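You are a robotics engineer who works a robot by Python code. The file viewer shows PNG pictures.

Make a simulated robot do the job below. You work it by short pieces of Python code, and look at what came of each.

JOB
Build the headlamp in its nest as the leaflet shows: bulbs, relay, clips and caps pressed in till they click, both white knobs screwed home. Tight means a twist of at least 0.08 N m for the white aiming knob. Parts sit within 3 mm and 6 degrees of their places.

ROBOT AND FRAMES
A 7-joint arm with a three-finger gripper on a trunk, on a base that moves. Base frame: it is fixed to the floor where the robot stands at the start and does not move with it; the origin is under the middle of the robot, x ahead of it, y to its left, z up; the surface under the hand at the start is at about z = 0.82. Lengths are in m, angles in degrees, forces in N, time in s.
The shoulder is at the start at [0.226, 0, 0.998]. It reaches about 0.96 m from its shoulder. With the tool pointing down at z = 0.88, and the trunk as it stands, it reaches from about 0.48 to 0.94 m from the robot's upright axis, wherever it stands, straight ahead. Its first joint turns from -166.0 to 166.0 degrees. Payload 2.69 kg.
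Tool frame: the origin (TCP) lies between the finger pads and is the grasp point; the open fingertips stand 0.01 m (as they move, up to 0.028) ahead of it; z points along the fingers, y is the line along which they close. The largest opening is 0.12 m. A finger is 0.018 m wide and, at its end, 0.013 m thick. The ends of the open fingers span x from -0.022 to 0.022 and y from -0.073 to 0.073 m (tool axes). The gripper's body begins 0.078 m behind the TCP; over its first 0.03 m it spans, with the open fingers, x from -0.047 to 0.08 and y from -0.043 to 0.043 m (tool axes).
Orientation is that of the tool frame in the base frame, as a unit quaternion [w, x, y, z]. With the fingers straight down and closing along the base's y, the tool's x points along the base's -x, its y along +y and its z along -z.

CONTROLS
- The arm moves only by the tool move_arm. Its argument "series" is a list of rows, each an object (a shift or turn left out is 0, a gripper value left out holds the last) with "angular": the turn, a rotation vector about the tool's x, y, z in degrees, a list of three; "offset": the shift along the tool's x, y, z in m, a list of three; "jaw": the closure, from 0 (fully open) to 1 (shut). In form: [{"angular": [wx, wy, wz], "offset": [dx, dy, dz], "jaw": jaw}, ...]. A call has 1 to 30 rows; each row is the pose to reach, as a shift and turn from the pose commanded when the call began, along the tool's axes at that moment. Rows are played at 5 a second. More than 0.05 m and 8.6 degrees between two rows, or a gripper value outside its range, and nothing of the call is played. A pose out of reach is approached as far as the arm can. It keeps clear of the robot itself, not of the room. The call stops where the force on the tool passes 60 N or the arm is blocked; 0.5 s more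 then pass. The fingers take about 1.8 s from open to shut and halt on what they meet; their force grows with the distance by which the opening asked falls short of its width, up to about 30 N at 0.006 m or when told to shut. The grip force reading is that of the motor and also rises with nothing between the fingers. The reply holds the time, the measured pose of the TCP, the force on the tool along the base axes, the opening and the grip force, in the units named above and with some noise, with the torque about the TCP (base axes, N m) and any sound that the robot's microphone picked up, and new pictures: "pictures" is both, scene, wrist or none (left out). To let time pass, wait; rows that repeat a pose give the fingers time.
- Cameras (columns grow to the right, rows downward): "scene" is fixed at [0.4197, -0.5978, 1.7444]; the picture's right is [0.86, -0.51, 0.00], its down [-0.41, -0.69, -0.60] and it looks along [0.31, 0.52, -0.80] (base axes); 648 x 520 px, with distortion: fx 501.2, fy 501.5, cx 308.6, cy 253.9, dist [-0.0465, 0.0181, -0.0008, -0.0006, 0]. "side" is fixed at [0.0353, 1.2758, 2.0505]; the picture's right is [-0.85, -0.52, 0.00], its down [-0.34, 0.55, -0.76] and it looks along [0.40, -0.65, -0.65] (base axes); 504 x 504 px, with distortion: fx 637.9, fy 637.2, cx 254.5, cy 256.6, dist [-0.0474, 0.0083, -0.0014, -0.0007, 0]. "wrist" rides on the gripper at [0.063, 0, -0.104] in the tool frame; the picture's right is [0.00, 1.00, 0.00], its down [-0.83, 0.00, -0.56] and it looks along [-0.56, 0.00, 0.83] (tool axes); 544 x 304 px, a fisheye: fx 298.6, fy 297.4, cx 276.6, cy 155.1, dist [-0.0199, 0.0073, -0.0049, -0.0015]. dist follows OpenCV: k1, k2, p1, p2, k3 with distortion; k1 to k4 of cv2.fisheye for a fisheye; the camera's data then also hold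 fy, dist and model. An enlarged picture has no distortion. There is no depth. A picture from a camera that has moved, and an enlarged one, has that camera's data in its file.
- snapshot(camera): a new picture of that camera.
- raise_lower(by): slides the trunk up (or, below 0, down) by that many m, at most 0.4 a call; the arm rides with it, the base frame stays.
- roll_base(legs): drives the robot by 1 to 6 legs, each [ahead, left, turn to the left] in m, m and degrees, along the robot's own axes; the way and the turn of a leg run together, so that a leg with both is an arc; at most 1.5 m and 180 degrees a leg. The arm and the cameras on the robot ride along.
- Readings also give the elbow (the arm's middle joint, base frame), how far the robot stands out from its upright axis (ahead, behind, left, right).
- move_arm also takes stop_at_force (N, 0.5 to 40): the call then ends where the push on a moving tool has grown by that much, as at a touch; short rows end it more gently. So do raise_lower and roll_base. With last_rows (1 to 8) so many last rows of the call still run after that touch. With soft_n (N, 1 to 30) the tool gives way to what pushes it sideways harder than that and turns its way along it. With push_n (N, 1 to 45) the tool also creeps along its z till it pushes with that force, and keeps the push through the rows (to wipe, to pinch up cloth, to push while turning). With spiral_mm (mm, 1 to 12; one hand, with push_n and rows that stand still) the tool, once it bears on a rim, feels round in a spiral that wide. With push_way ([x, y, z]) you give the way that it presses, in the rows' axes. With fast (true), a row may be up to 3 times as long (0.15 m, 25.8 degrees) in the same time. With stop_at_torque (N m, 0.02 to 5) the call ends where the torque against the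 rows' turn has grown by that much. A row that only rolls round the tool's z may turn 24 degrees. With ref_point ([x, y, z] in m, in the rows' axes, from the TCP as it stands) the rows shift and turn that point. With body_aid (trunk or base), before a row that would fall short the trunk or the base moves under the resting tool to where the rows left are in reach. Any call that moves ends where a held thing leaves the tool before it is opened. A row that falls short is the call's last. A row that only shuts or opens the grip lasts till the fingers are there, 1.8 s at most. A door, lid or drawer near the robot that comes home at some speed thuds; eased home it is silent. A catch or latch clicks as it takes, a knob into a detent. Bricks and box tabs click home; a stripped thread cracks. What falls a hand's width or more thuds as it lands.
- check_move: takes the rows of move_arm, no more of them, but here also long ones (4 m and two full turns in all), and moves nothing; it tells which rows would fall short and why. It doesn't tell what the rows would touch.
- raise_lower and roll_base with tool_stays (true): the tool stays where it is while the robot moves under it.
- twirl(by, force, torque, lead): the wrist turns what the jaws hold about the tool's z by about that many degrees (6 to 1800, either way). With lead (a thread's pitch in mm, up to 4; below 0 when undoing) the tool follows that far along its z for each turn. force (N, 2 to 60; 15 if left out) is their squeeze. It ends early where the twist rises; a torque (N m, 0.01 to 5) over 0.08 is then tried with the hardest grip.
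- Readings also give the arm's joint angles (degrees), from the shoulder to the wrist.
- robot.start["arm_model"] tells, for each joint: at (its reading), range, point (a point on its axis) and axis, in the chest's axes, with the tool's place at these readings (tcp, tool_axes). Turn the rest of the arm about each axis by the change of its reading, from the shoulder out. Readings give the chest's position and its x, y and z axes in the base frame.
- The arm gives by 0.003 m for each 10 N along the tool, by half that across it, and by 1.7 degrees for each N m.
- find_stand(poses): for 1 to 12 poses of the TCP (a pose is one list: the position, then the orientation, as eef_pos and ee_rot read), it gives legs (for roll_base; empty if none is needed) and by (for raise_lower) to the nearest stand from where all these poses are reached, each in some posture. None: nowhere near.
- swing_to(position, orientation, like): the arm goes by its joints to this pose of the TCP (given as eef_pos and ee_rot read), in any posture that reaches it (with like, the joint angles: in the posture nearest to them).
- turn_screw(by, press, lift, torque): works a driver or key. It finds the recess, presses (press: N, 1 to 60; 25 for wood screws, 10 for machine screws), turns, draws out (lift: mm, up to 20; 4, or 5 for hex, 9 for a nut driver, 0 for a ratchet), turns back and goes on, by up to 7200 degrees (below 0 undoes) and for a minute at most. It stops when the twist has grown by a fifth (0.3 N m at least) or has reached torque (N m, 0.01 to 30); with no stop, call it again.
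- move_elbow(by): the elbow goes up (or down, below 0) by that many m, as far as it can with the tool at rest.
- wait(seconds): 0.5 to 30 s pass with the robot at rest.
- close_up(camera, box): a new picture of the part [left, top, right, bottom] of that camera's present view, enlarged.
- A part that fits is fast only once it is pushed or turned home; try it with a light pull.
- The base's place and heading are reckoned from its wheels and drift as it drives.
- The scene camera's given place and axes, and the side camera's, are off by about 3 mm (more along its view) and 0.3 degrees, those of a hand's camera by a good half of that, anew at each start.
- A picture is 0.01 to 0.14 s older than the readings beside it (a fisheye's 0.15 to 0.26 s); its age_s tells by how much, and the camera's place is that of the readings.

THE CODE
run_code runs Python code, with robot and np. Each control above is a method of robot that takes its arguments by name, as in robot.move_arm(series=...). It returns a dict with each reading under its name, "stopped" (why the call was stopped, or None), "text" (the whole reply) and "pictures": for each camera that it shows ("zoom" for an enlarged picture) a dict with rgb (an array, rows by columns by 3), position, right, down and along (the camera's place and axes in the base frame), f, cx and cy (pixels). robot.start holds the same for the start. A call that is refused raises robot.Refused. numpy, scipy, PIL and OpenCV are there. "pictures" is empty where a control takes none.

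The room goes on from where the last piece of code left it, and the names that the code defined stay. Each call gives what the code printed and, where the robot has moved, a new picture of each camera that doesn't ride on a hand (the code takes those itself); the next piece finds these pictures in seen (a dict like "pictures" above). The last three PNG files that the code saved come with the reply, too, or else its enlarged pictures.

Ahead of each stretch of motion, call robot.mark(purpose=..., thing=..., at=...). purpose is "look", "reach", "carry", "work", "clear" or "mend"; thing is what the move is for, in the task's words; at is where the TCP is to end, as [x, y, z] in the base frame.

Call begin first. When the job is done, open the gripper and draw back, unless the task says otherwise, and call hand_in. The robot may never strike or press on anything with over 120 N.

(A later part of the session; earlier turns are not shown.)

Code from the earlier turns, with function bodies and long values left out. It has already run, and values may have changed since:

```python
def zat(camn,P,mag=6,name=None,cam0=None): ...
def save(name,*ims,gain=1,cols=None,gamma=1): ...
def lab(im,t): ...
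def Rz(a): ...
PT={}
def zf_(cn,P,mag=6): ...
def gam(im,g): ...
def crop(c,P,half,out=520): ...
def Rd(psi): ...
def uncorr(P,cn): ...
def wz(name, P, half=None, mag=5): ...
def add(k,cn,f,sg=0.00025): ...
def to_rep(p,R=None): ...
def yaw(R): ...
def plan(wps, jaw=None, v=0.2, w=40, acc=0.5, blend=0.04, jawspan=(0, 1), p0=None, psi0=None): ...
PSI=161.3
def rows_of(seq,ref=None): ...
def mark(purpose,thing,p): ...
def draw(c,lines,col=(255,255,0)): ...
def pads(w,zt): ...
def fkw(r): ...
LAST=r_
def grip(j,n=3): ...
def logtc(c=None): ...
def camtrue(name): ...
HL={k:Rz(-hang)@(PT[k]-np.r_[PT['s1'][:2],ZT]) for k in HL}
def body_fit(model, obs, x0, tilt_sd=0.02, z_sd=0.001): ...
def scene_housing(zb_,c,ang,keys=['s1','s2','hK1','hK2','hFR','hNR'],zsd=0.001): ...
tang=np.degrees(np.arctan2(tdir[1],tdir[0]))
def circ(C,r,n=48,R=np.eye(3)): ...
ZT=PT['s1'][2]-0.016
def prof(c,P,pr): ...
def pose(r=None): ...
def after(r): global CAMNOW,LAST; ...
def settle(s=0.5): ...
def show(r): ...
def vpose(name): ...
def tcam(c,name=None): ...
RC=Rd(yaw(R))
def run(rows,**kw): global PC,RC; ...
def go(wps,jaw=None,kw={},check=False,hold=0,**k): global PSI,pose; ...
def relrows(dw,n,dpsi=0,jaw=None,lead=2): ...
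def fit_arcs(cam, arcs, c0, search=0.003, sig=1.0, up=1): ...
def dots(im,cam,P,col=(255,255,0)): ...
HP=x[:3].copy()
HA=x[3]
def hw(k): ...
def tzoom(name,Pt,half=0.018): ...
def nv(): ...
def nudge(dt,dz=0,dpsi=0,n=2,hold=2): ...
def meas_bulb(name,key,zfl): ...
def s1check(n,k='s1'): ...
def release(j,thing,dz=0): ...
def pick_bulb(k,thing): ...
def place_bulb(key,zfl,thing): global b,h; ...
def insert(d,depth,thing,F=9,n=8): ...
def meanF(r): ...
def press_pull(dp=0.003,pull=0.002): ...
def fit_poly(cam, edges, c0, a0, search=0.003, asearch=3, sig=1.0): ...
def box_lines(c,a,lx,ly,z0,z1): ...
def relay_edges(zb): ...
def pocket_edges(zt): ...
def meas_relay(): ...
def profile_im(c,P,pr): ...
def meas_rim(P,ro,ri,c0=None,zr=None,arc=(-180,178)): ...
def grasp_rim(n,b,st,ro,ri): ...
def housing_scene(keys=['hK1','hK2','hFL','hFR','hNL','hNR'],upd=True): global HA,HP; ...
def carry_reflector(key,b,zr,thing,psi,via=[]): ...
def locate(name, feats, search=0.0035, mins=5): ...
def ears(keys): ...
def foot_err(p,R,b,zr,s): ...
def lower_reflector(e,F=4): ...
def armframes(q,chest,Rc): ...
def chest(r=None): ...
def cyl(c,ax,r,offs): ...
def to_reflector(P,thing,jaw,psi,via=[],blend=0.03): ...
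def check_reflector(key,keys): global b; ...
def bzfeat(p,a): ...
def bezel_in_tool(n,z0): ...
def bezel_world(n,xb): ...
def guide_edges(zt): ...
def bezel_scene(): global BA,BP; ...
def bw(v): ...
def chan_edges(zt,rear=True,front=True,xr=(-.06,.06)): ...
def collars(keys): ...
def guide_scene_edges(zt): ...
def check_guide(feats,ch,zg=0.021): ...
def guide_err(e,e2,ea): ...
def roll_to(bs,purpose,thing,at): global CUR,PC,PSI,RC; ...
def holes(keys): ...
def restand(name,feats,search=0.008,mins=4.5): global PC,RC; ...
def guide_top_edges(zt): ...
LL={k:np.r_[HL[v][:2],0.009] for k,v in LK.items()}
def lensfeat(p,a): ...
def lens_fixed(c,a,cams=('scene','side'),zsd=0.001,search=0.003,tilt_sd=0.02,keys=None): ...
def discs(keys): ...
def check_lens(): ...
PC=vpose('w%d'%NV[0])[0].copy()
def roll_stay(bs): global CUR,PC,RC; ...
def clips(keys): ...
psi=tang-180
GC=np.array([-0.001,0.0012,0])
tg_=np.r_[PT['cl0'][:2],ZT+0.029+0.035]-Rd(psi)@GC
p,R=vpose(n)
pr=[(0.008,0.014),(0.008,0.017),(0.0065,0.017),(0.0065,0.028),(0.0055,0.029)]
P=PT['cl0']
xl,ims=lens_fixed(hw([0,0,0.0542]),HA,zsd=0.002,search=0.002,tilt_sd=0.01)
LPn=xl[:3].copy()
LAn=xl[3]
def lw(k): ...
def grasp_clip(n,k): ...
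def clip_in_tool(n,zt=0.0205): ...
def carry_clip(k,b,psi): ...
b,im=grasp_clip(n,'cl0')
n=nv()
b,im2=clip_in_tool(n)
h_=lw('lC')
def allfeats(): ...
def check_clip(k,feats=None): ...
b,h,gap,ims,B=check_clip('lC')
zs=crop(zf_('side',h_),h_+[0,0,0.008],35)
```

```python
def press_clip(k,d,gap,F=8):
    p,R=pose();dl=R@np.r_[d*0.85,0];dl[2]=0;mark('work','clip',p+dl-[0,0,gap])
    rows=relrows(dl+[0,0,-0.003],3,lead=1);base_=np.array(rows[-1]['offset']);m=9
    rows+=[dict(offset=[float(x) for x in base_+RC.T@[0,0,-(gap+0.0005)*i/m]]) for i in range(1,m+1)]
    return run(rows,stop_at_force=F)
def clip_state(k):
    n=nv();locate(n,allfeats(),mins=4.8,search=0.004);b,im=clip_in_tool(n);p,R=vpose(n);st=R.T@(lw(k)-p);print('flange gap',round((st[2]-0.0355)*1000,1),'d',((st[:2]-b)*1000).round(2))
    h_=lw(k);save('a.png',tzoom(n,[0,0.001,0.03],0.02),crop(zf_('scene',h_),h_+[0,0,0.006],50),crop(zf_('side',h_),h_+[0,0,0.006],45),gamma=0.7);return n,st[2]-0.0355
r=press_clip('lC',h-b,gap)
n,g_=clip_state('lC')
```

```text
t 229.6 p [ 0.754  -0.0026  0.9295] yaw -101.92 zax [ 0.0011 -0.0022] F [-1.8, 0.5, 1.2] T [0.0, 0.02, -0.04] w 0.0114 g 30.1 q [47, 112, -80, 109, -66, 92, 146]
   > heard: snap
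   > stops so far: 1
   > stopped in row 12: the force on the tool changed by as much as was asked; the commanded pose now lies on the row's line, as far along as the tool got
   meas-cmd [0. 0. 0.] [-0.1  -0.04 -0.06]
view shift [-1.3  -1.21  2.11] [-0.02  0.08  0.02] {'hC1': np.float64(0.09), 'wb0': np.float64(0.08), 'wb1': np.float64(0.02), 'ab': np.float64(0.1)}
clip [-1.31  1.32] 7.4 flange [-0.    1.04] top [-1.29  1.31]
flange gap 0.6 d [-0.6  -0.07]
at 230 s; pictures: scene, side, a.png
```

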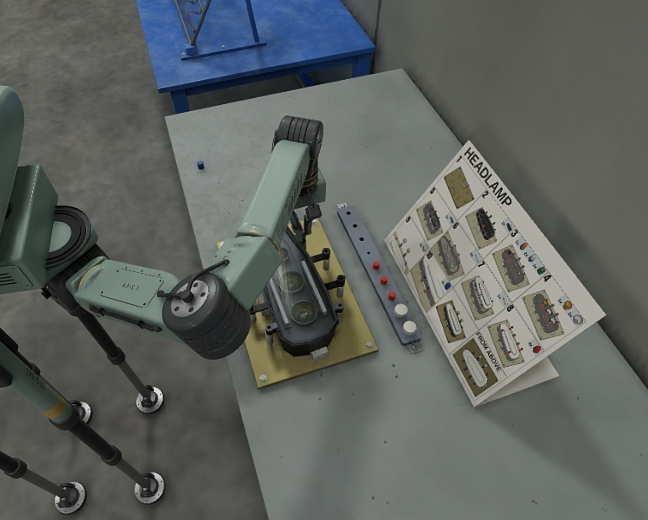

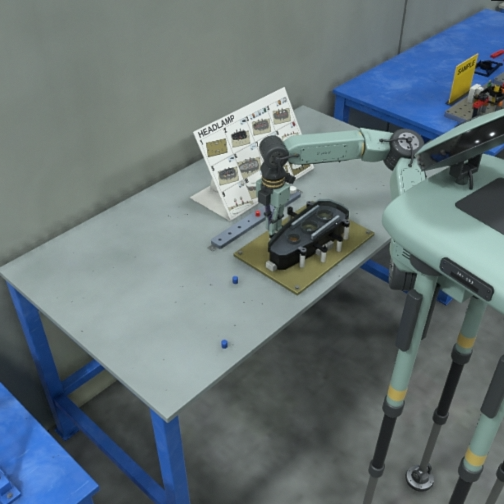

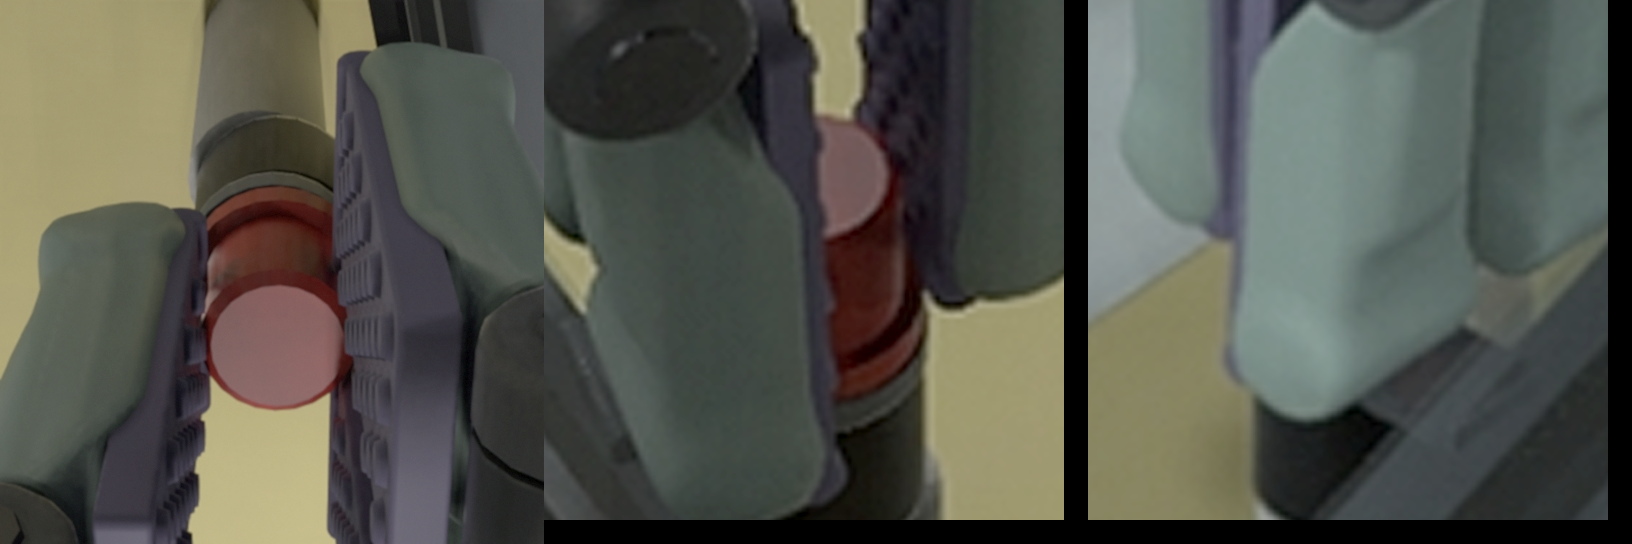

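```python
def pull(extra=0.002):
    f=max(0,LAST['force'][2])*0.0004+extra
    r=run([dict(offset=[0,0,-f*0.5])]+[dict(offset=[0,0,-f])]*3);return meanF(r)[2],f
def fetch_clip(k):
    tg_=np.r_[PT[k][:2],ZT+0.029+0.035]-Rd(psi)@GC
    mark('reach','clip',np.r_[tg_[:2],ZT+0.0495])
    r=go([(np.r_[PC[:2],0.965],PSI),(np.r_[tg_[:2],0.945],psi),(tg_,psi)],jaw=0.79,jawspan=(0.3,0.7),blend=0.03,hold=2,check=True);assert r is not None
    n=nv();i=int(k[2]);hs=[('h%d'%j,np.r_[PT['cl%d'%j][:2],ZT+0.014],[(0.0033,-1)]) for j in range(i)]
    ims=locate(n,holes(['ab','wb1'])+hs+clips([k]+(['cl%d'%(i+1)] if i<3 else []))+ears(['hK1','hK2']),mins=4.3,search=0.004)
    b,im=grasp_clip(n,k);assert 0.009<LAST['gripper_width']<0.0135
    return b,ims,im
PC=vpose(n)[0].copy()
fz,f_=pull();print(fz)
assert fz<-1
release(0.83,'clip',0.002)
b,ims,im=fetch_clip('cl1')
carry_clip('lB',b,psi)
b,h,gap,ims2,B=check_clip('lB')
save('a.png',*ims,*ims2[:-1],cols=6);save('b.png',im,ims2[-1])
```

```text
t 230.5 p [ 0.7535 -0.0027  0.9312] yaw -102.04 zax [ 0.0011 -0.0033] F [-0.7, -0.7, -4.7] T [-0.03, 0.0, 0.0] w 0.0114 g 29.8 q [47, 112, -80, 109, -66, 92, 146]
   > mean force: [-0.71, -0.57, -4.1]
   > stops so far: 1
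   meas-cmd [ 0.8  1.2 -2.9] [-0.15 -0.04 -0.17]
-4.1
t 231.2 p [ 0.754  -0.0026  0.9315] yaw -101.92 zax [ 0.0017 -0.0028] F [0.1, 0.0, 0.0] T [0.03, -0.01, -0.02] w 0.0204 g 0.1 q [47, 112, -80, 109, -66, 92, 146]
   > stops so far: 1
   meas-cmd [ 1.1  1.  -0.1] [-0.09 -0.06 -0.03]
11 every row is in reach
t 233.6 p [ 0.8734 -0.1221  0.8843] yaw -102.07 zax [ 0.0016 -0.0042] F [-0.4, -0.4, 0.3] T [0.0, 0.02, -0.01] w 0.0253 g 0.0 q [38, 104, -90, 79, -76, 93, 123]
   > mean force: [-0.42, -0.17, -0.18]
   > stops so far: 1
   meas-cmd [ 0.4 -0.1 -0.2] [-0.24 -0.09 -0.23]
view shift [ 0.24  0.16 -0.02] [ 0.06  0.35 -0.04] {'ab': np.float64(0.09), 'wb1': np.float64(0.22), 'h0': np.float64(0.12), 'cl1': np.float64(0.26), 'cl2': np.float64(0.29), 'hK1': np.float64(0.35), 'hK2': np.float64(0.61)}
t 234.6 p [ 0.8733 -0.1205  0.8698] yaw -102.05 zax [ 0.0016 -0.0025] F [-0.7, 0.5, 1.0] T [-0.01, 0.02, 0.0] w 0.0253 g 0.1 q [38, 104, -90, 80, -77, 92, 123]
   > stops so far: 1
   meas-cmd [ 0.6  1.5 -0.4] [-0.11 -0.08 -0.17]
t 236.0 p [ 0.8733 -0.1206  0.8698] yaw -102.06 zax [ 0.0017 -0.0025] F [-0.5, -0.4, 0.0] T [-0.01, 0.01, 0.03] w 0.0114 g 29.5 q [38, 104, -90, 80, -77, 92, 123]
   > mean force: [0.06, -0.12, -0.18]
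   > stops so far: 1
   meas-cmd [ 0.4  1.1 -0.3] [-0.09 -0.07 -0.15]
clip [-1.08  1.32] 6.5 flange [-1.18  1.28] top [-1.07  1.32]
16 every row is in reach
t 239.3 p [ 0.5876 -0.1653  0.946 ] yaw -101.51 zax [-0.0019 -0.0035] F [0.1, 0.1, 0.0] T [0.02, -0.01, 0.02] w 0.0114 g 29.8 q [85, 106, -67, 124, -64, 99, 125]
   > mean force: [0.37, 0.37, -0.13]
   > stops so far: 1
   meas-cmd [ 0.1  0.4 -1.5] [-0.2   0.11  0.33]
view shift [-0.98  0.2   0.99] [-0.34 -0.14 -0.08] {'hK1': np.float64(0.45), 'hK2': np.float64(0.16), 'hC1': np.float64(0.14), 'wb0': np.float64(0.18), 'wb1': np.float64(0.17), 'ab': np.float64(0.34)}
clip [-1.1   1.35] 7.2 flange [-1.18  1.39] top [-1.08  1.34]
tab [-1.88  1.78] 5.3 pred [-1.15  0.47 51.48] d [-0.78  0.43] flange gap 16.0
at 239 s; pictures: scene, side, a.png, b.png
```

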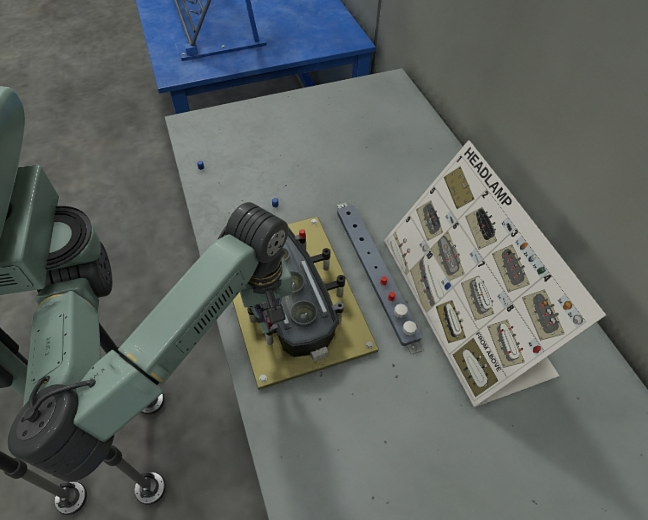

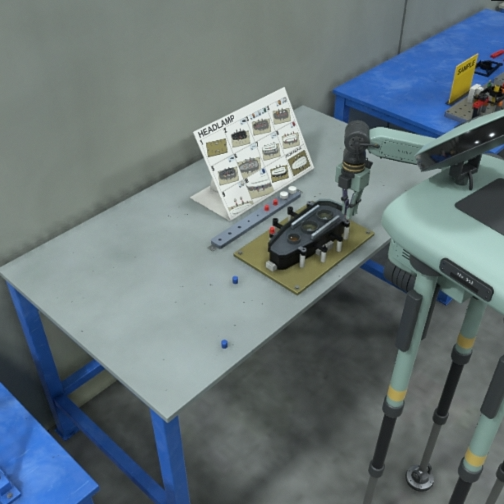

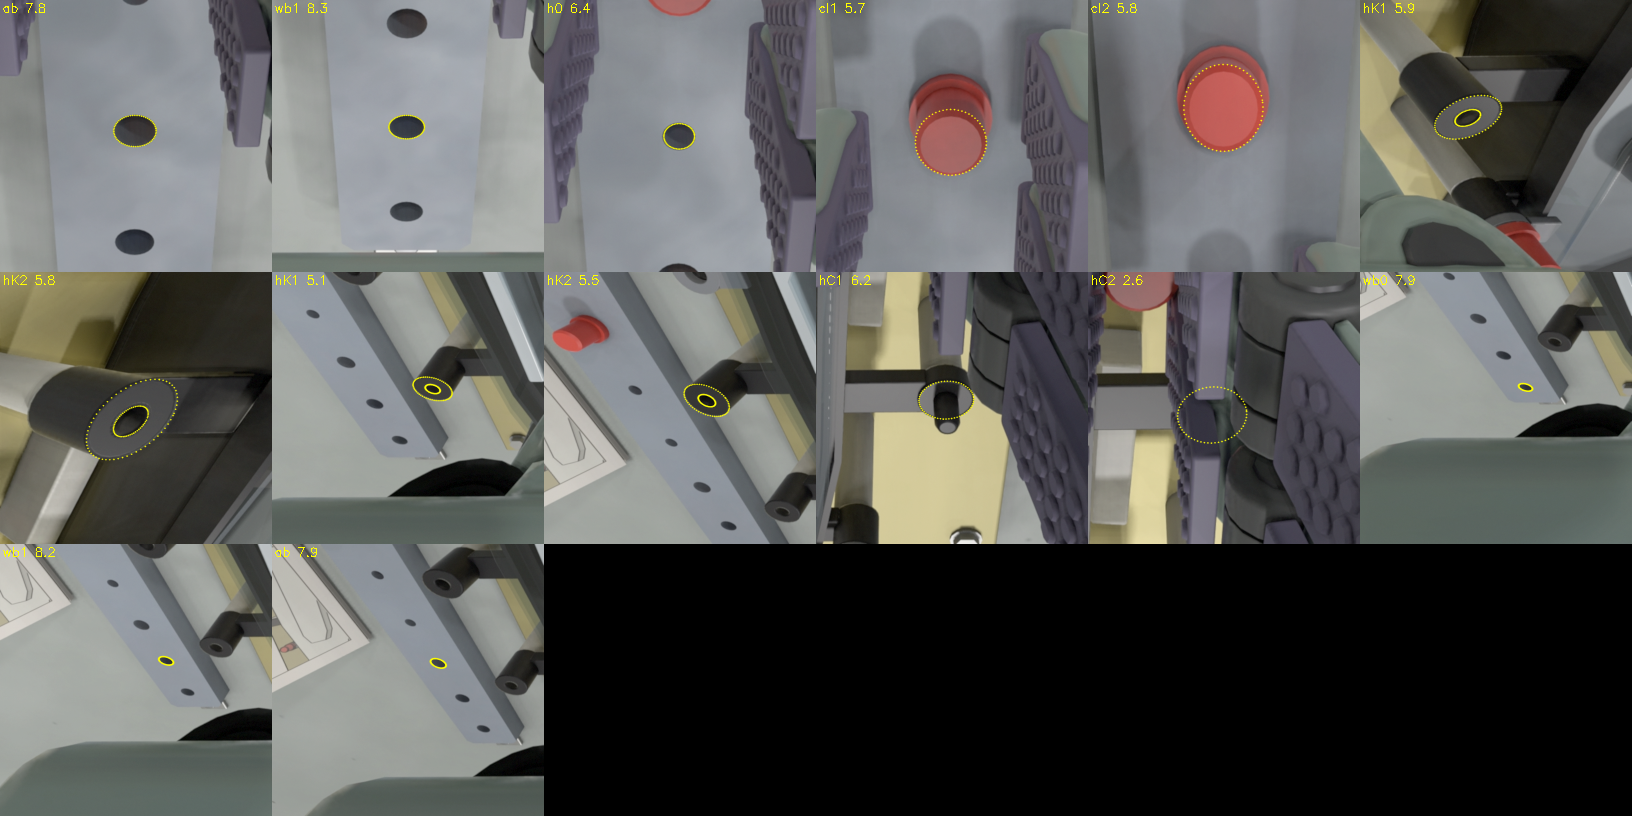

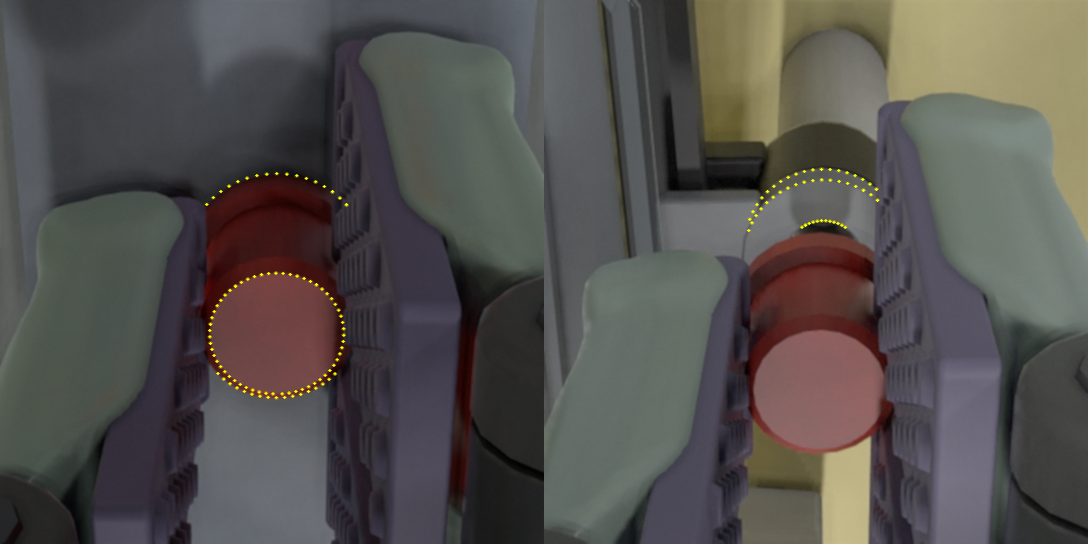

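```python
def assembly_scene(use,search=0.0025):
    # use: list of (camera,key); housing ears K, cap discs C, lens tabs l
    global HP,HA,LPn,LAn
    M=dict(HL);Ll={k:Rz(-HA)@(lw(k)-HP) for k in LL};M.update(Ll);obs=[];ims=[]
    for cn,k in use:
        P=HP+Rz(HA)@M[k];rs=[0.0089,0.0034] if k[:2]=='hK' else [0.0086] if k[:2]=='hC' else [0.0037,0.0078]
        z=zf_(cn,P);bb,sb,A=fit_arcs(z,[(r,P[2],-180,177) for r in rs],P,search);C=np.r_[bb,P[2]]
        z2=crop(z,P,35,160);ims.append(lab(dots(gam(z2['rgb'],.6),z2,A[::3]),'%s %.1f'%(k,sb)))
        if sb>4.4:obs.append((k,dict(o=z['position'],dir=(C-z['position'])/np.linalg.norm(C-z['position']))))
    for it in range(3):
        x,e=body_fit(M,obs,np.r_[HP,HA],z_sd=1e-5,tilt_sd=1e-4)
        if e.max()>0.4 and len(obs)>3: obs.pop(int(np.argmax(e)))
        else:break
    print('housing',x[:2].round(4),round(x[3],2),'moved',((x[:2]-HP[:2])*1000).round(2),round(x[3]-HA,2),{o[0]+str(i):round(float(v),2) for i,(o,v) in enumerate(zip(obs,e))})
    if e.max()<0.5:
        rel=Rz(-HA)@(LPn-HP);LAn+=x[3]-HA;HP=x[:3].copy();HA=x[3];LPn=HP+Rz(HA)@rel
    return ims
ims=assembly_scene([(c,k) for c in('scene','side') for k in('hK1','hK2','lA','lD')])
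b,h,gap,ims2,B=check_clip('lB');save('a.png',*ims);save('b.png',ims2[-1])
```

```text
housing [ 0.6739 -0.0918] 79.21 moved [-0.03 -0.59] -0.35 {'hK10': 0.08, 'hK21': 0.07, 'lA2': 0.02, 'hK13': 0.11, 'hK24': 0.09, 'lA5': 0.07, 'lD6': 0.07}
view shift [-0.54 -1.28  0.93] [-0.04 -0.    0.04] {'hK1': np.float64(0.16), 'hK2': np.float64(0.08), 'hC1': np.float64(0.04), 'wb0': np.float64(0.09), 'wb1': np.float64(0.08), 'ab': np.float64(0.1)}
clip [-1.1   1.35] 7.2 flange [-1.18  1.39] top [-1.09  1.34]
tab [-1.85  1.78] 5.3 pred [-2.11  1.46 51.41] d [-0.75  0.43] flange gap 15.9
at 239 s; pictures: a.png, b.png
```

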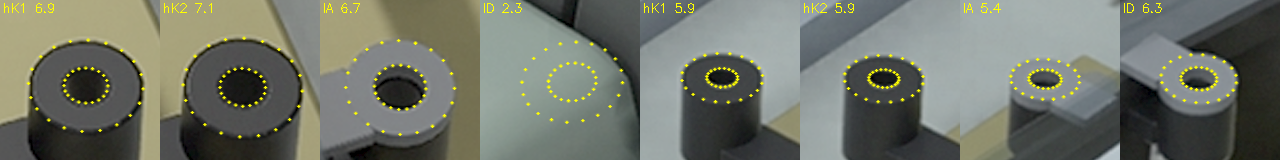

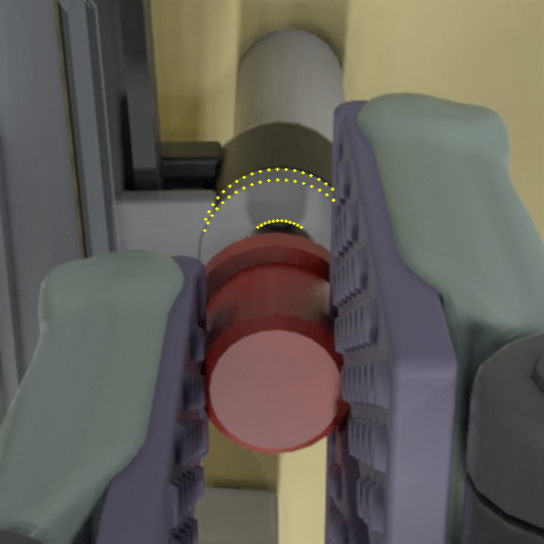

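```python
r=press_clip('lB',h-b,gap)
n,g_=clip_state('lB')
```

```text
t 241.9 p [ 0.5878 -0.1633  0.931 ] yaw -101.56 zax [-0.001  -0.0046] F [-0.2, 0.2, 6.8] T [0.02, 0.01, -0.02] w 0.0114 g 29.6 q [86, 105, -69, 125, -66, 98, 125]
   > heard: snap
   > stops so far: 1
   meas-cmd [0.6 1.6 3.2] [-0.23  0.04  0.23]
view shift [-0.99 -2.27  0.52] [0.05 0.07 0.06] {'hK1': np.float64(0.09), 'hK2': np.float64(0.13), 'hC1': np.float64(0.02), 'wb0': np.float64(0.06), 'wb1': np.float64(0.12), 'ab': np.float64(0.06)}
clip [-1.12  1.37] 7.0 flange [0.21 1.1 ] top [-1.12  1.36]
flange gap 0.5 d [ 0.03 -0.29]
at 242 s; pictures: scene, side, a.png
```

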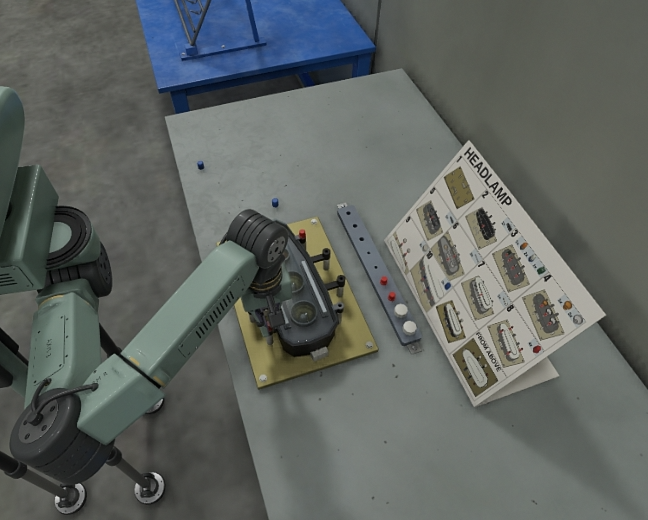

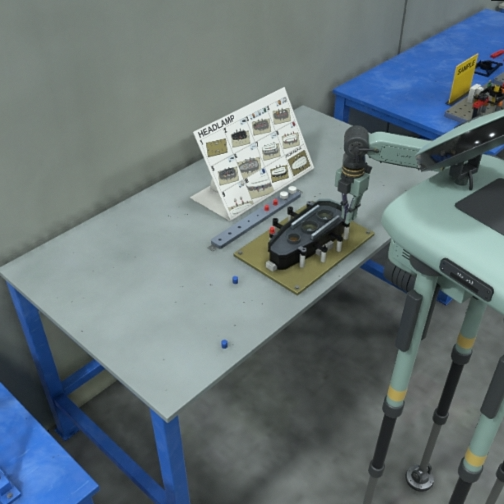

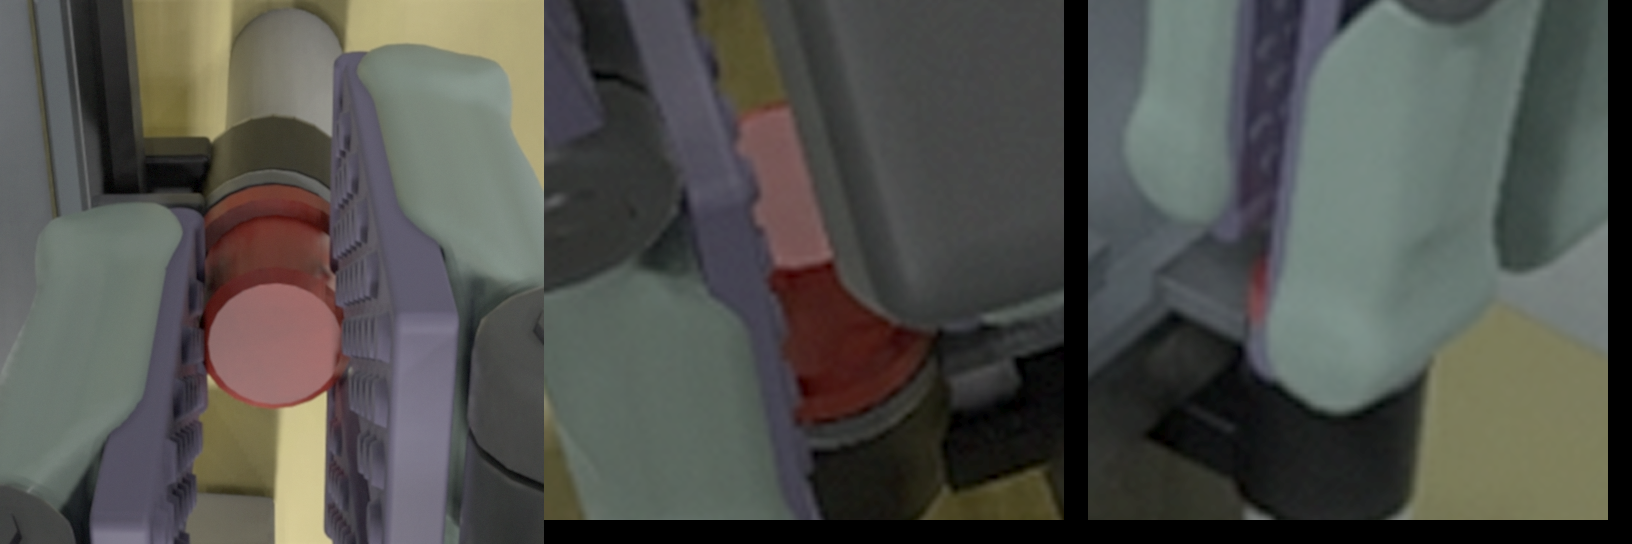

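```python
PC=vpose(n)[0]-[0,0,0.0025]
fz,f_=pull(0.0015);print(fz)
assert fz<-0.8
release(0.83,'clip',0.0012)
def fetch_clip(k,use):
    tg_=np.r_[PT[k][:2],ZT+0.029+0.035]-Rd(psi)@GC
    mark('reach','clip',np.r_[tg_[:2],ZT+0.0495])
    r=go([(np.r_[PC[:2],0.965],PSI),(np.r_[tg_[:2],0.945],psi),(tg_,psi)],jaw=0.79,jawspan=(0.3,0.7),blend=0.03,hold=2,check=True);assert r is not None
    assembly_scene(use)
    n=nv();i=int(k[2]);hs=[('h%d'%j,np.r_[PT['cl%d'%j][:2],ZT+0.014],[(0.0033,-1)]) for j in range(i)]
    ims=locate(n,holes(['ab'])+hs+clips([k]+(['cl%d'%(i+1)] if i<3 else []))+ears(['hK1','hK2']),mins=4.3,search=0.004)
    b,im=grasp_clip(n,k);assert 0.009<LAST['gripper_width']<0.0135
    return b,ims,im
b,ims,im=fetch_clip('cl2',[(c,k) for c in('scene','side') for k in('hK1','hK2','lA','lD')])
carry_clip('lD',b,psi)
b,h,gap,ims2,B=check_clip('lD')
save('b.png',im,ims2[-1])
```

```text
t 242.8 p [ 0.5875 -0.1629  0.9304] yaw -101.59 zax [-0.0011  0.0006] F [1.0, 1.4, -2.5] T [0.08, -0.04, -0.02] w 0.0114 g 30.2 q [86, 105, -69, 125, -66, 98, 125]
   > mean force: [1.6, 1.37, -2.45]
   > stops so far: 1
   meas-cmd [ 0.7  2.7 -2.8] [0.1  0.04 0.16]
-2.45
t 243.5 p [ 0.5864 -0.1667  0.9307] yaw -101.53 zax [-0.0002 -0.0001] F [-0.4, 0.9, 0.5] T [0.0, 0.0, 0.01] w 0.0201 g 0.0 q [86, 105, -69, 125, -66, 98, 125]
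   > stops so far: 1
   meas-cmd [-0.5 -1.7 -0.8] [ 0.04 -0.01  0.2 ]
13 every row is in reach
t 246.2 p [ 0.8671 -0.1631  0.8845] yaw -101.89 zax [-0.0042  0.003 ] F [0.1, -0.3, 0.1] T [-0.02, 0.03, 0.02] w 0.0251 g 0.0 q [41, 104, -90, 76, -76, 94, 117]
   > mean force: [0.52, 0.04, -0.54]
   > stops so far: 1
   meas-cmd [ 2.6 -0.   0.1] [ 0.17  0.24 -0.05]
housing [ 0.6736 -0.0919] 79.3 moved [-0.25 -0.1 ] 0.09 {'lA0': 0.06, 'lD1': 0.03, 'hK12': 0.14, 'hK23': 0.12, 'lA4': 0.12, 'lD5': 0.08}
view shift [-0.93 -1.91  0.95] [-0.03  0.04  0.04] {'ab': np.float64(0.03), 'h0': np.float64(0.05), 'h1': np.float64(0.04), 'cl2': np.float64(0.06), 'cl3': np.float64(0.04), 'hK2': np.float64(0.11)}
t 247.3 p [ 0.8649 -0.1621  0.8684] yaw -101.83 zax [-0.0028  0.003 ] F [-0.1, 0.3, 0.1] T [0.04, -0.01, 0.03] w 0.0251 g 0.1 q [41, 103, -90, 78, -78, 93, 118]
   > stops so far: 1
   meas-cmd [ 1.1 -0.5 -0.5] [0.14 0.13 0.02]
t 248.7 p [ 0.8648 -0.1619  0.8686] yaw -101.83 zax [-0.0026  0.0028] F [0.0, -0.5, -0.4] T [0.0, -0.01, -0.05] w 0.0117 g 30.4 q [41, 103, -90, 78, -78, 93, 118]
   > mean force: [-0.22, -0.1, -0.07]
   > stops so far: 1
   meas-cmd [ 0.8 -0.2 -0.2] [0.11 0.1  0.01]
clip [-1.85  1.28] 6.3 flange [-1.77  1.15] top [-1.86  1.29]
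16 every row is in reach
t 252.2 p [0.6372 0.0178 0.9481] yaw -101.91 zax [0.0013 0.0016] F [0.6, -0.1, 0.0] T [-0.01, -0.02, -0.01] w 0.0117 g 30.0 q [61, 114, -68, 129, -57, 90, 154]
   > mean force: [0.24, 0.27, -0.35]
   > stops so far: 1
   meas-cmd [0.3 0.7 0.6] [ 0.09 -0.07 -0.07]
view shift [-1.47 -0.59 -0.25] [-0.02  0.1   0.01] {'hK1': np.float64(0.02), 'wb0': np.float64(0.08), 'wb1': np.float64(0.02), 'ab': np.float64(0.06)}
clip [-1.83  1.34] 7.6 flange [-3.04  1.29] top [-1.83  1.34]
tab [-1.92 -0.08] 4.8 pred [-1.910e+00  4.000e-02  5.238e+01] d [-0.09 -1.42] flange gap 16.9
at 252 s; pictures: scene, side, b.png
```

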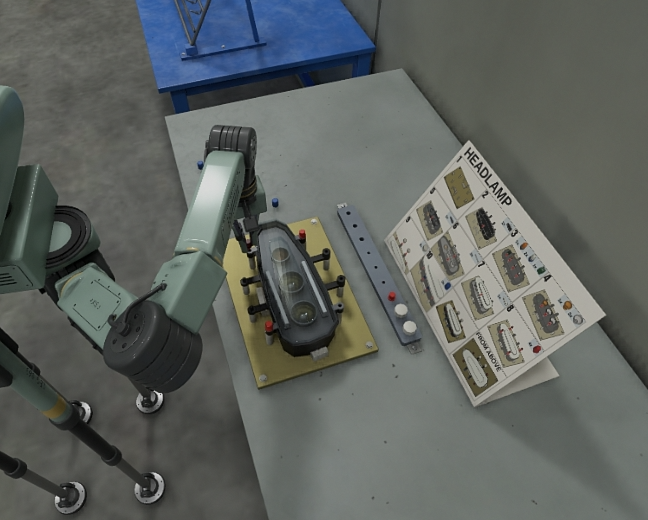

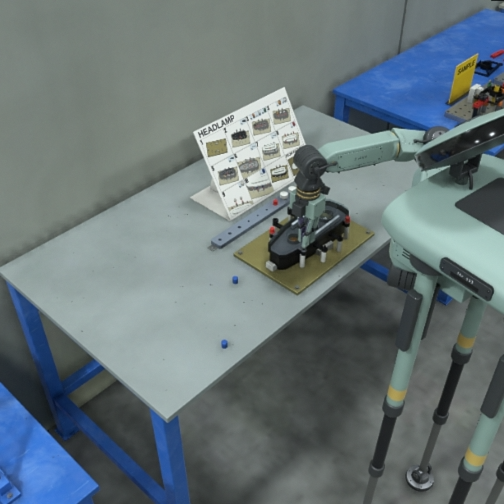

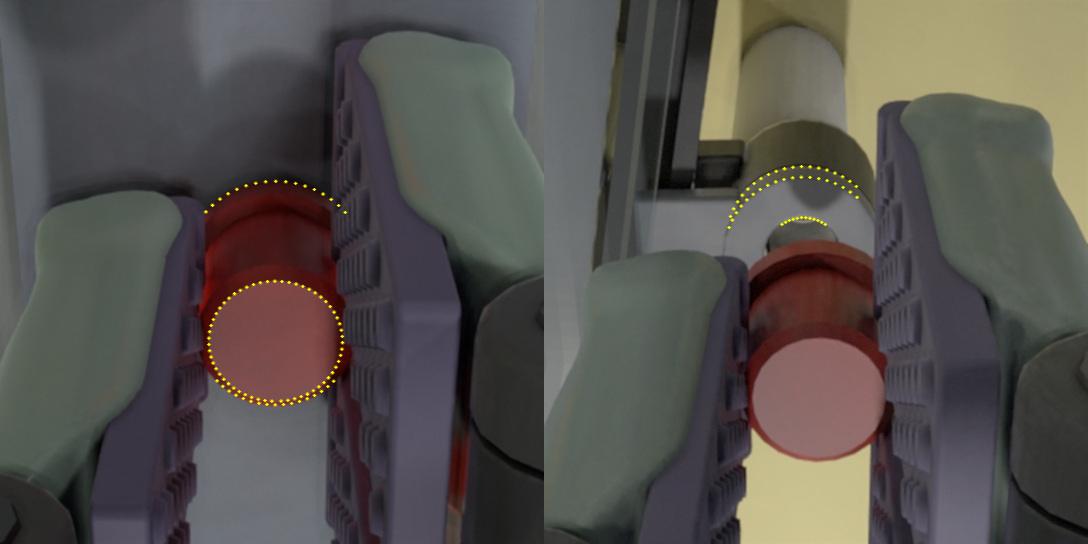

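```python
import inspect
r=press_clip('lD',h-b,gap);print(r['text'][:900]);n,g_=clip_state('lD')
```

```text
t 255.4 p [0.638  0.0188 0.9308] yaw -101.77 zax [-0.0008  0.0085] F [0.0, 4.0, 1.1] T [0.09, 0.04, 0.01] w 0.0117 g 29.9 q [60, 113, -70, 130, -60, 89, 155]
   > heard: snap
   > stops so far: 1
   > stopped in row 12: the force on the tool changed by as much as was asked; the commanded pose now lies on the row's line, as far along as the tool got
   meas-cmd [0. 0. 0.] [0.48 0.06 0.08]
t: 255.4
eef_pos: [0.6374, 0.0197, 0.9296]
ee_rot: [0.003, -0.635, 0.772, 0.003]
force: [0.0, 4.0, 1.1]
ft_torque: [0.09, 0.04, 0.01]
gripper_width: 0.0117
grasp_force: 29.9
joint angles: [60.4, 113.0, -70.1, 130.2, -59.6, 88.9, 155.1]
elbow: [0.3979, -0.2554, 1.1497]
joints allow a turn about the tool's z of: [20.0, -340.0]
trunk travel left (down, up): [-0.577, 0.036]
robot x, y, heading: [0.0988, 0.1373, -19.5]
stands out: [0.592, 0.306, 0.306, 0.336]
chest position: [0.2168, 0.0933, 1.0004]
chest axes: [[0.9416, -0.3367, 0.0002], [0.3367, 0.9416, -0.0003], [-0.0001, 0.0003, 1.0]]
heard: snap
stops so far: 1
stopped in row 12: the force on the tool changed by as much as was asked; the commanded pose now lies on the row's line, as far along as the tool got
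view shift [-0.83 -1.46 -0.22] [-0.01  0.14 -0.03] {'hK1': np.float64(0.06), 'wb0': np.float64(0.04), 'wb1': np.float64(0.03), 'ab': np.float64(0.08)}
clip [-1.77  1.35] 6.9 flange [-0.49  1.15] top [-1.76  1.34]
flange gap -0.4 d [ 0.53 -0.04]
at 255 s; pictures: scene, side, a.png
```

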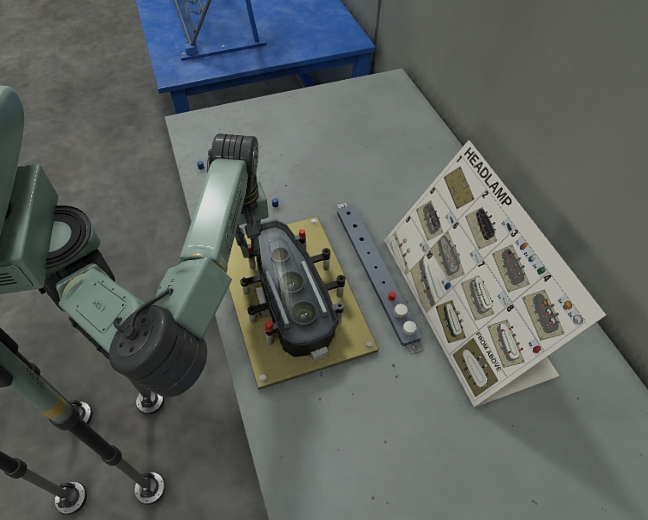

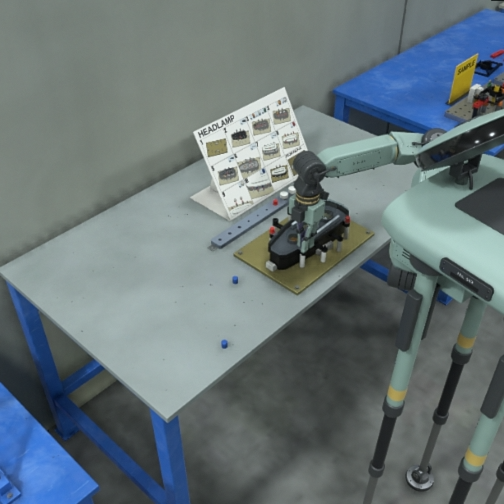

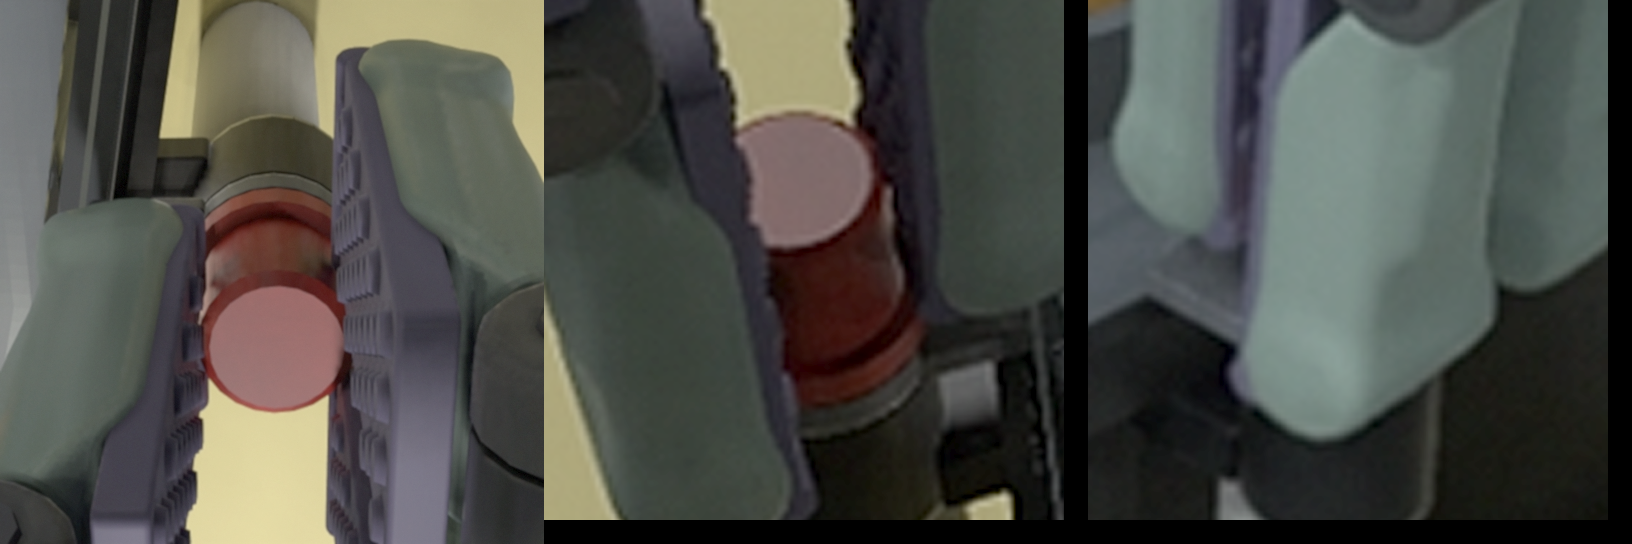

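```python
print(PC,vpose(n)[0])
PC=vpose(n)[0].copy()
fz,f_=pull(0.0015);print(fz,f_)
```

```text
[0.63798231 0.01884942 0.93082035] [0.63714479 0.01738459 0.93060436]
t 256.2 p [0.6373 0.0186 0.9304] yaw -101.82 zax [-0.0022  0.01  ] F [-0.2, 4.8, -3.0] T [0.1, 0.05, 0.01] w 0.0117 g 29.8 q [60, 113, -70, 130, -60, 89, 155]
   > mean force: [-0.46, 4.52, -2.42]
   > stops so far: 1
   meas-cmd [ 0.1  1.2 -2.1] [0.49 0.13 0.03]
-2.42 0.00194
at 256 s; pictures: scene, side
```

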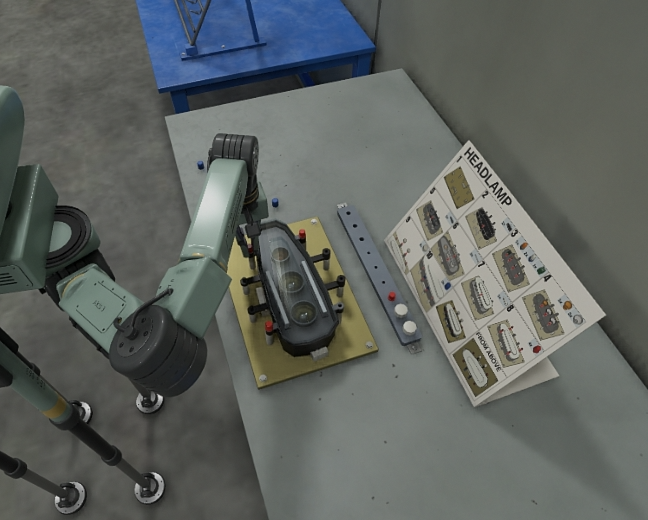

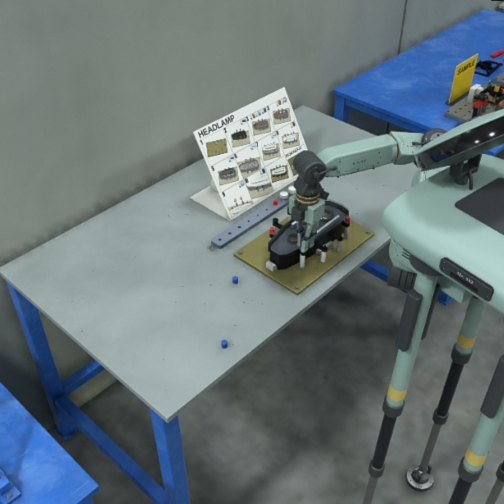

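```python
release(0.83,'clip',0.0012)
b,ims,im=fetch_clip('cl3',[(c,k) for c in('scene','side') for k in('hK1','hK2','lA','hC1','hC2')])
save('a.png',*ims,im,cols=4);print(b,HP,HA)
```

```text
t 256.9 p [0.6393 0.0161 0.9294] yaw -101.81 zax [ 0.0028 -0.0015] F [0.0, 0.1, -0.9] T [-0.04, 0.0, -0.02] w 0.0206 g 0.0 q [60, 113, -70, 130, -60, 89, 155]
   > stops so far: 1
   meas-cmd [ 2.1 -1.5 -1.5] [-0.24 -0.18  0.03]
14 every row is in reach
t 259.9 p [ 0.8574 -0.2054  0.8829] yaw -101.93 zax [ 0.0014 -0.0053] F [0.6, 0.0, 0.1] T [0.0, 0.02, 0.01] w 0.0244 g 0.0 q [44, 103, -90, 74, -78, 94, 112]
   > mean force: [-0.08, -0.07, -0.38]
   > stops so far: 1
   meas-cmd [ 1.6 -1.2 -1.6] [-0.31 -0.08 -0.09]
housing [ 0.6739 -0.0917] 79.12 moved [0.25 0.19] -0.18 {'lA0': 0.19, 'hC11': 0.2, 'hK12': 0.05, 'hK23': 0.12, 'lA4': 0.07}
view shift [-1.22 -1.7   1.2 ] [0.05 0.01 0.05] {'ab': np.float64(0.02), 'h0': np.float64(0.02), 'h1': np.float64(0.03), 'h2': np.float64(0.05), 'cl3': np.float64(0.05), 'hK2': np.float64(0.07)}
t 261.1 p [ 0.8567 -0.2025  0.8701] yaw -101.94 zax [ 0.0026 -0.0037] F [0.2, -0.7, -0.4] T [0.0, 0.01, -0.01] w 0.0244 g 0.0 q [44, 103, -90, 76, -78, 93, 113]
   > stops so far: 1
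   meas-cmd [ 0.9 -0.5  0.1] [-0.17 -0.14 -0.08]
t 262.5 p [ 0.8567 -0.2023  0.8701] yaw -101.94 zax [ 0.0027 -0.0039] F [-0.5, 0.1, 0.9] T [-0.02, -0.01, 0.02] w 0.012 g 30.0 q [44, 103, -90, 76, -78, 93, 113]
   > mean force: [0.18, 0.01, -0.22]
   > stops so far: 1
   meas-cmd [ 0.8 -0.2  0.1] [-0.15 -0.12 -0.07]
clip [0.68 1.17] 6.1 flange [0.52 1.2 ] top [0.69 1.17]
[0.00068366 0.00117405] [ 0.67387471 -0.09169139  0.83245117] 79.12041045388726
at 263 s; pictures: scene, side
```

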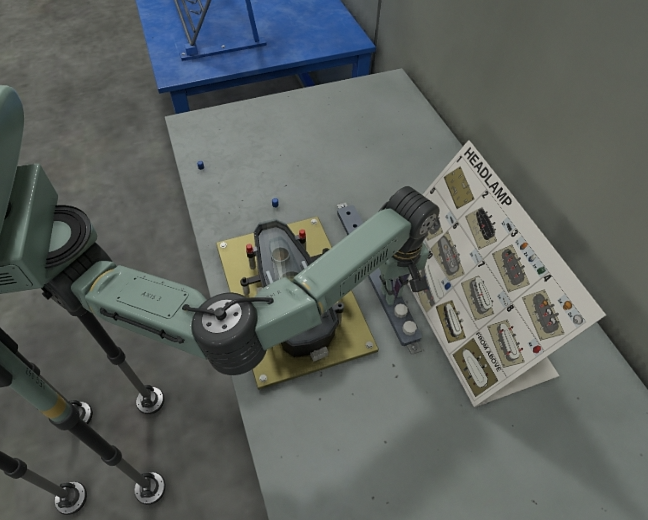

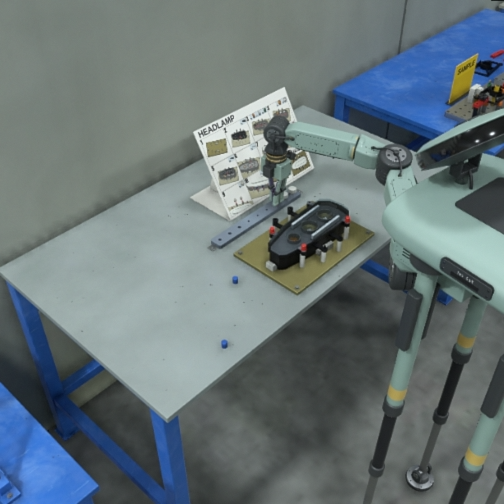

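```python
carry_clip('lA',b,psi)
b,h,gap,ims,_=check_clip('lA')
print(len(ims),[getattr(i,'shape',None) for i in ims])
save('a.png',*ims[-3:],cols=3)
```

```text
12 every row is in reach
t 265.0 p [ 0.7293 -0.1918  0.9482] yaw -101.92 zax [-0.001  -0.0026] F [0.8, 0.5, 1.5] T [-0.01, 0.03, 0.01] w 0.012 g 29.7 q [64, 109, -79, 99, -70, 98, 120]
   > mean force: [0.18, -0.03, 0.01]
   > stops so far: 1
   meas-cmd [-0.1 -0.5  0.7] [-0.15  0.06 -0.08]
view shift [-1.16 -0.91  0.71] [0.02 0.1  0.02] {'hK1': np.float64(0.03), 'hC1': np.float64(0.03), 'hC2': np.float64(0.03), 'ab': np.float64(0.01)}
clip [0.66 1.14] 7.1 flange [0.45 1.12] top [0.69 1.14]
tab [-1.13  0.44] 5.7 pred [-1.13  0.06 53.45] d [-1.8  -0.71] flange gap 18.0
8 [(272, 272, 3), (272, 272, 3), (272, 272, 3), (272, 272, 3), (272, 272, 3), (272, 272, 3), (272, 272, 3), (544, 544, 3)]
at 265 s; pictures: scene, side, a.png
```

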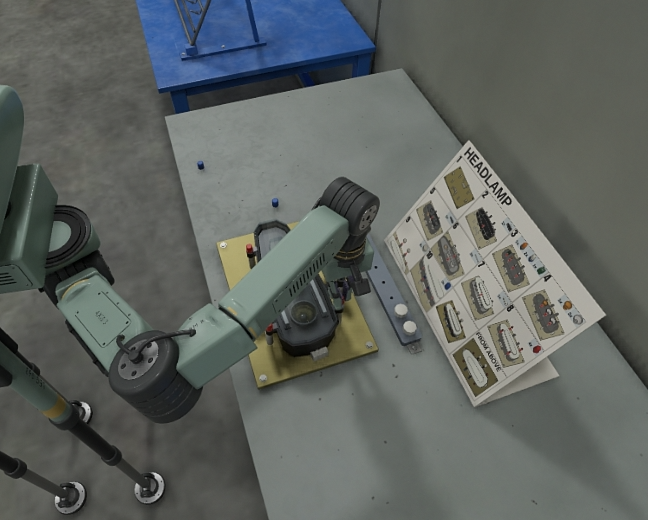

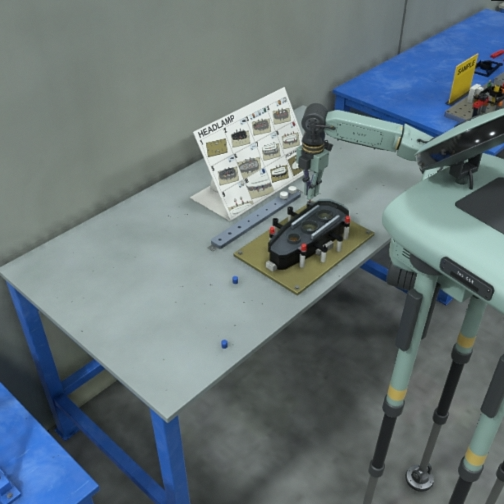

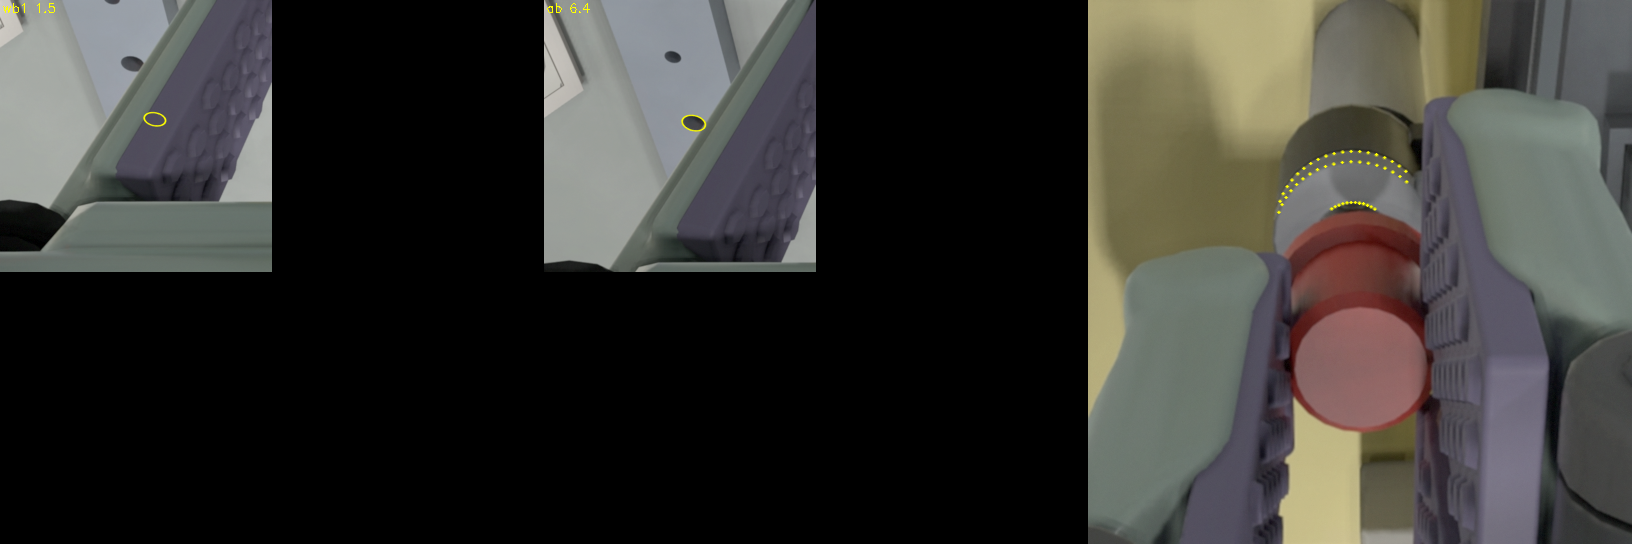

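```python
r=press_clip('lA',h-b,gap);n,g_=clip_state('lA')
```

```text
t 268.0 p [ 0.7301 -0.1916  0.931 ] yaw -101.91 zax [ 0.0001 -0.0016] F [0.2, -0.4, 0.7] T [-0.03, -0.02, -0.03] w 0.012 g 29.6 q [64, 108, -80, 100, -71, 96, 121]
   > heard: snap
   > stops so far: 1
   > stopped in row 12: the force on the tool changed by as much as was asked; the commanded pose now lies on the row's line, as far along as the tool got
   meas-cmd [0. 0. 0.] [-0.07 -0.01 -0.06]
view shift [-0.88 -0.22  1.46] [0.07 0.16 0.03] {'hK1': np.float64(0.08), 'hC1': np.float64(0.02), 'hC2': np.float64(0.07), 'ab': np.float64(0.03)}
clip [0.72 1.18] 7.0 flange [1.8  1.17] top [0.72 1.18]
flange gap 1.5 d [-0.64 -0.22]
at 268 s; pictures: scene, side, a.png
```

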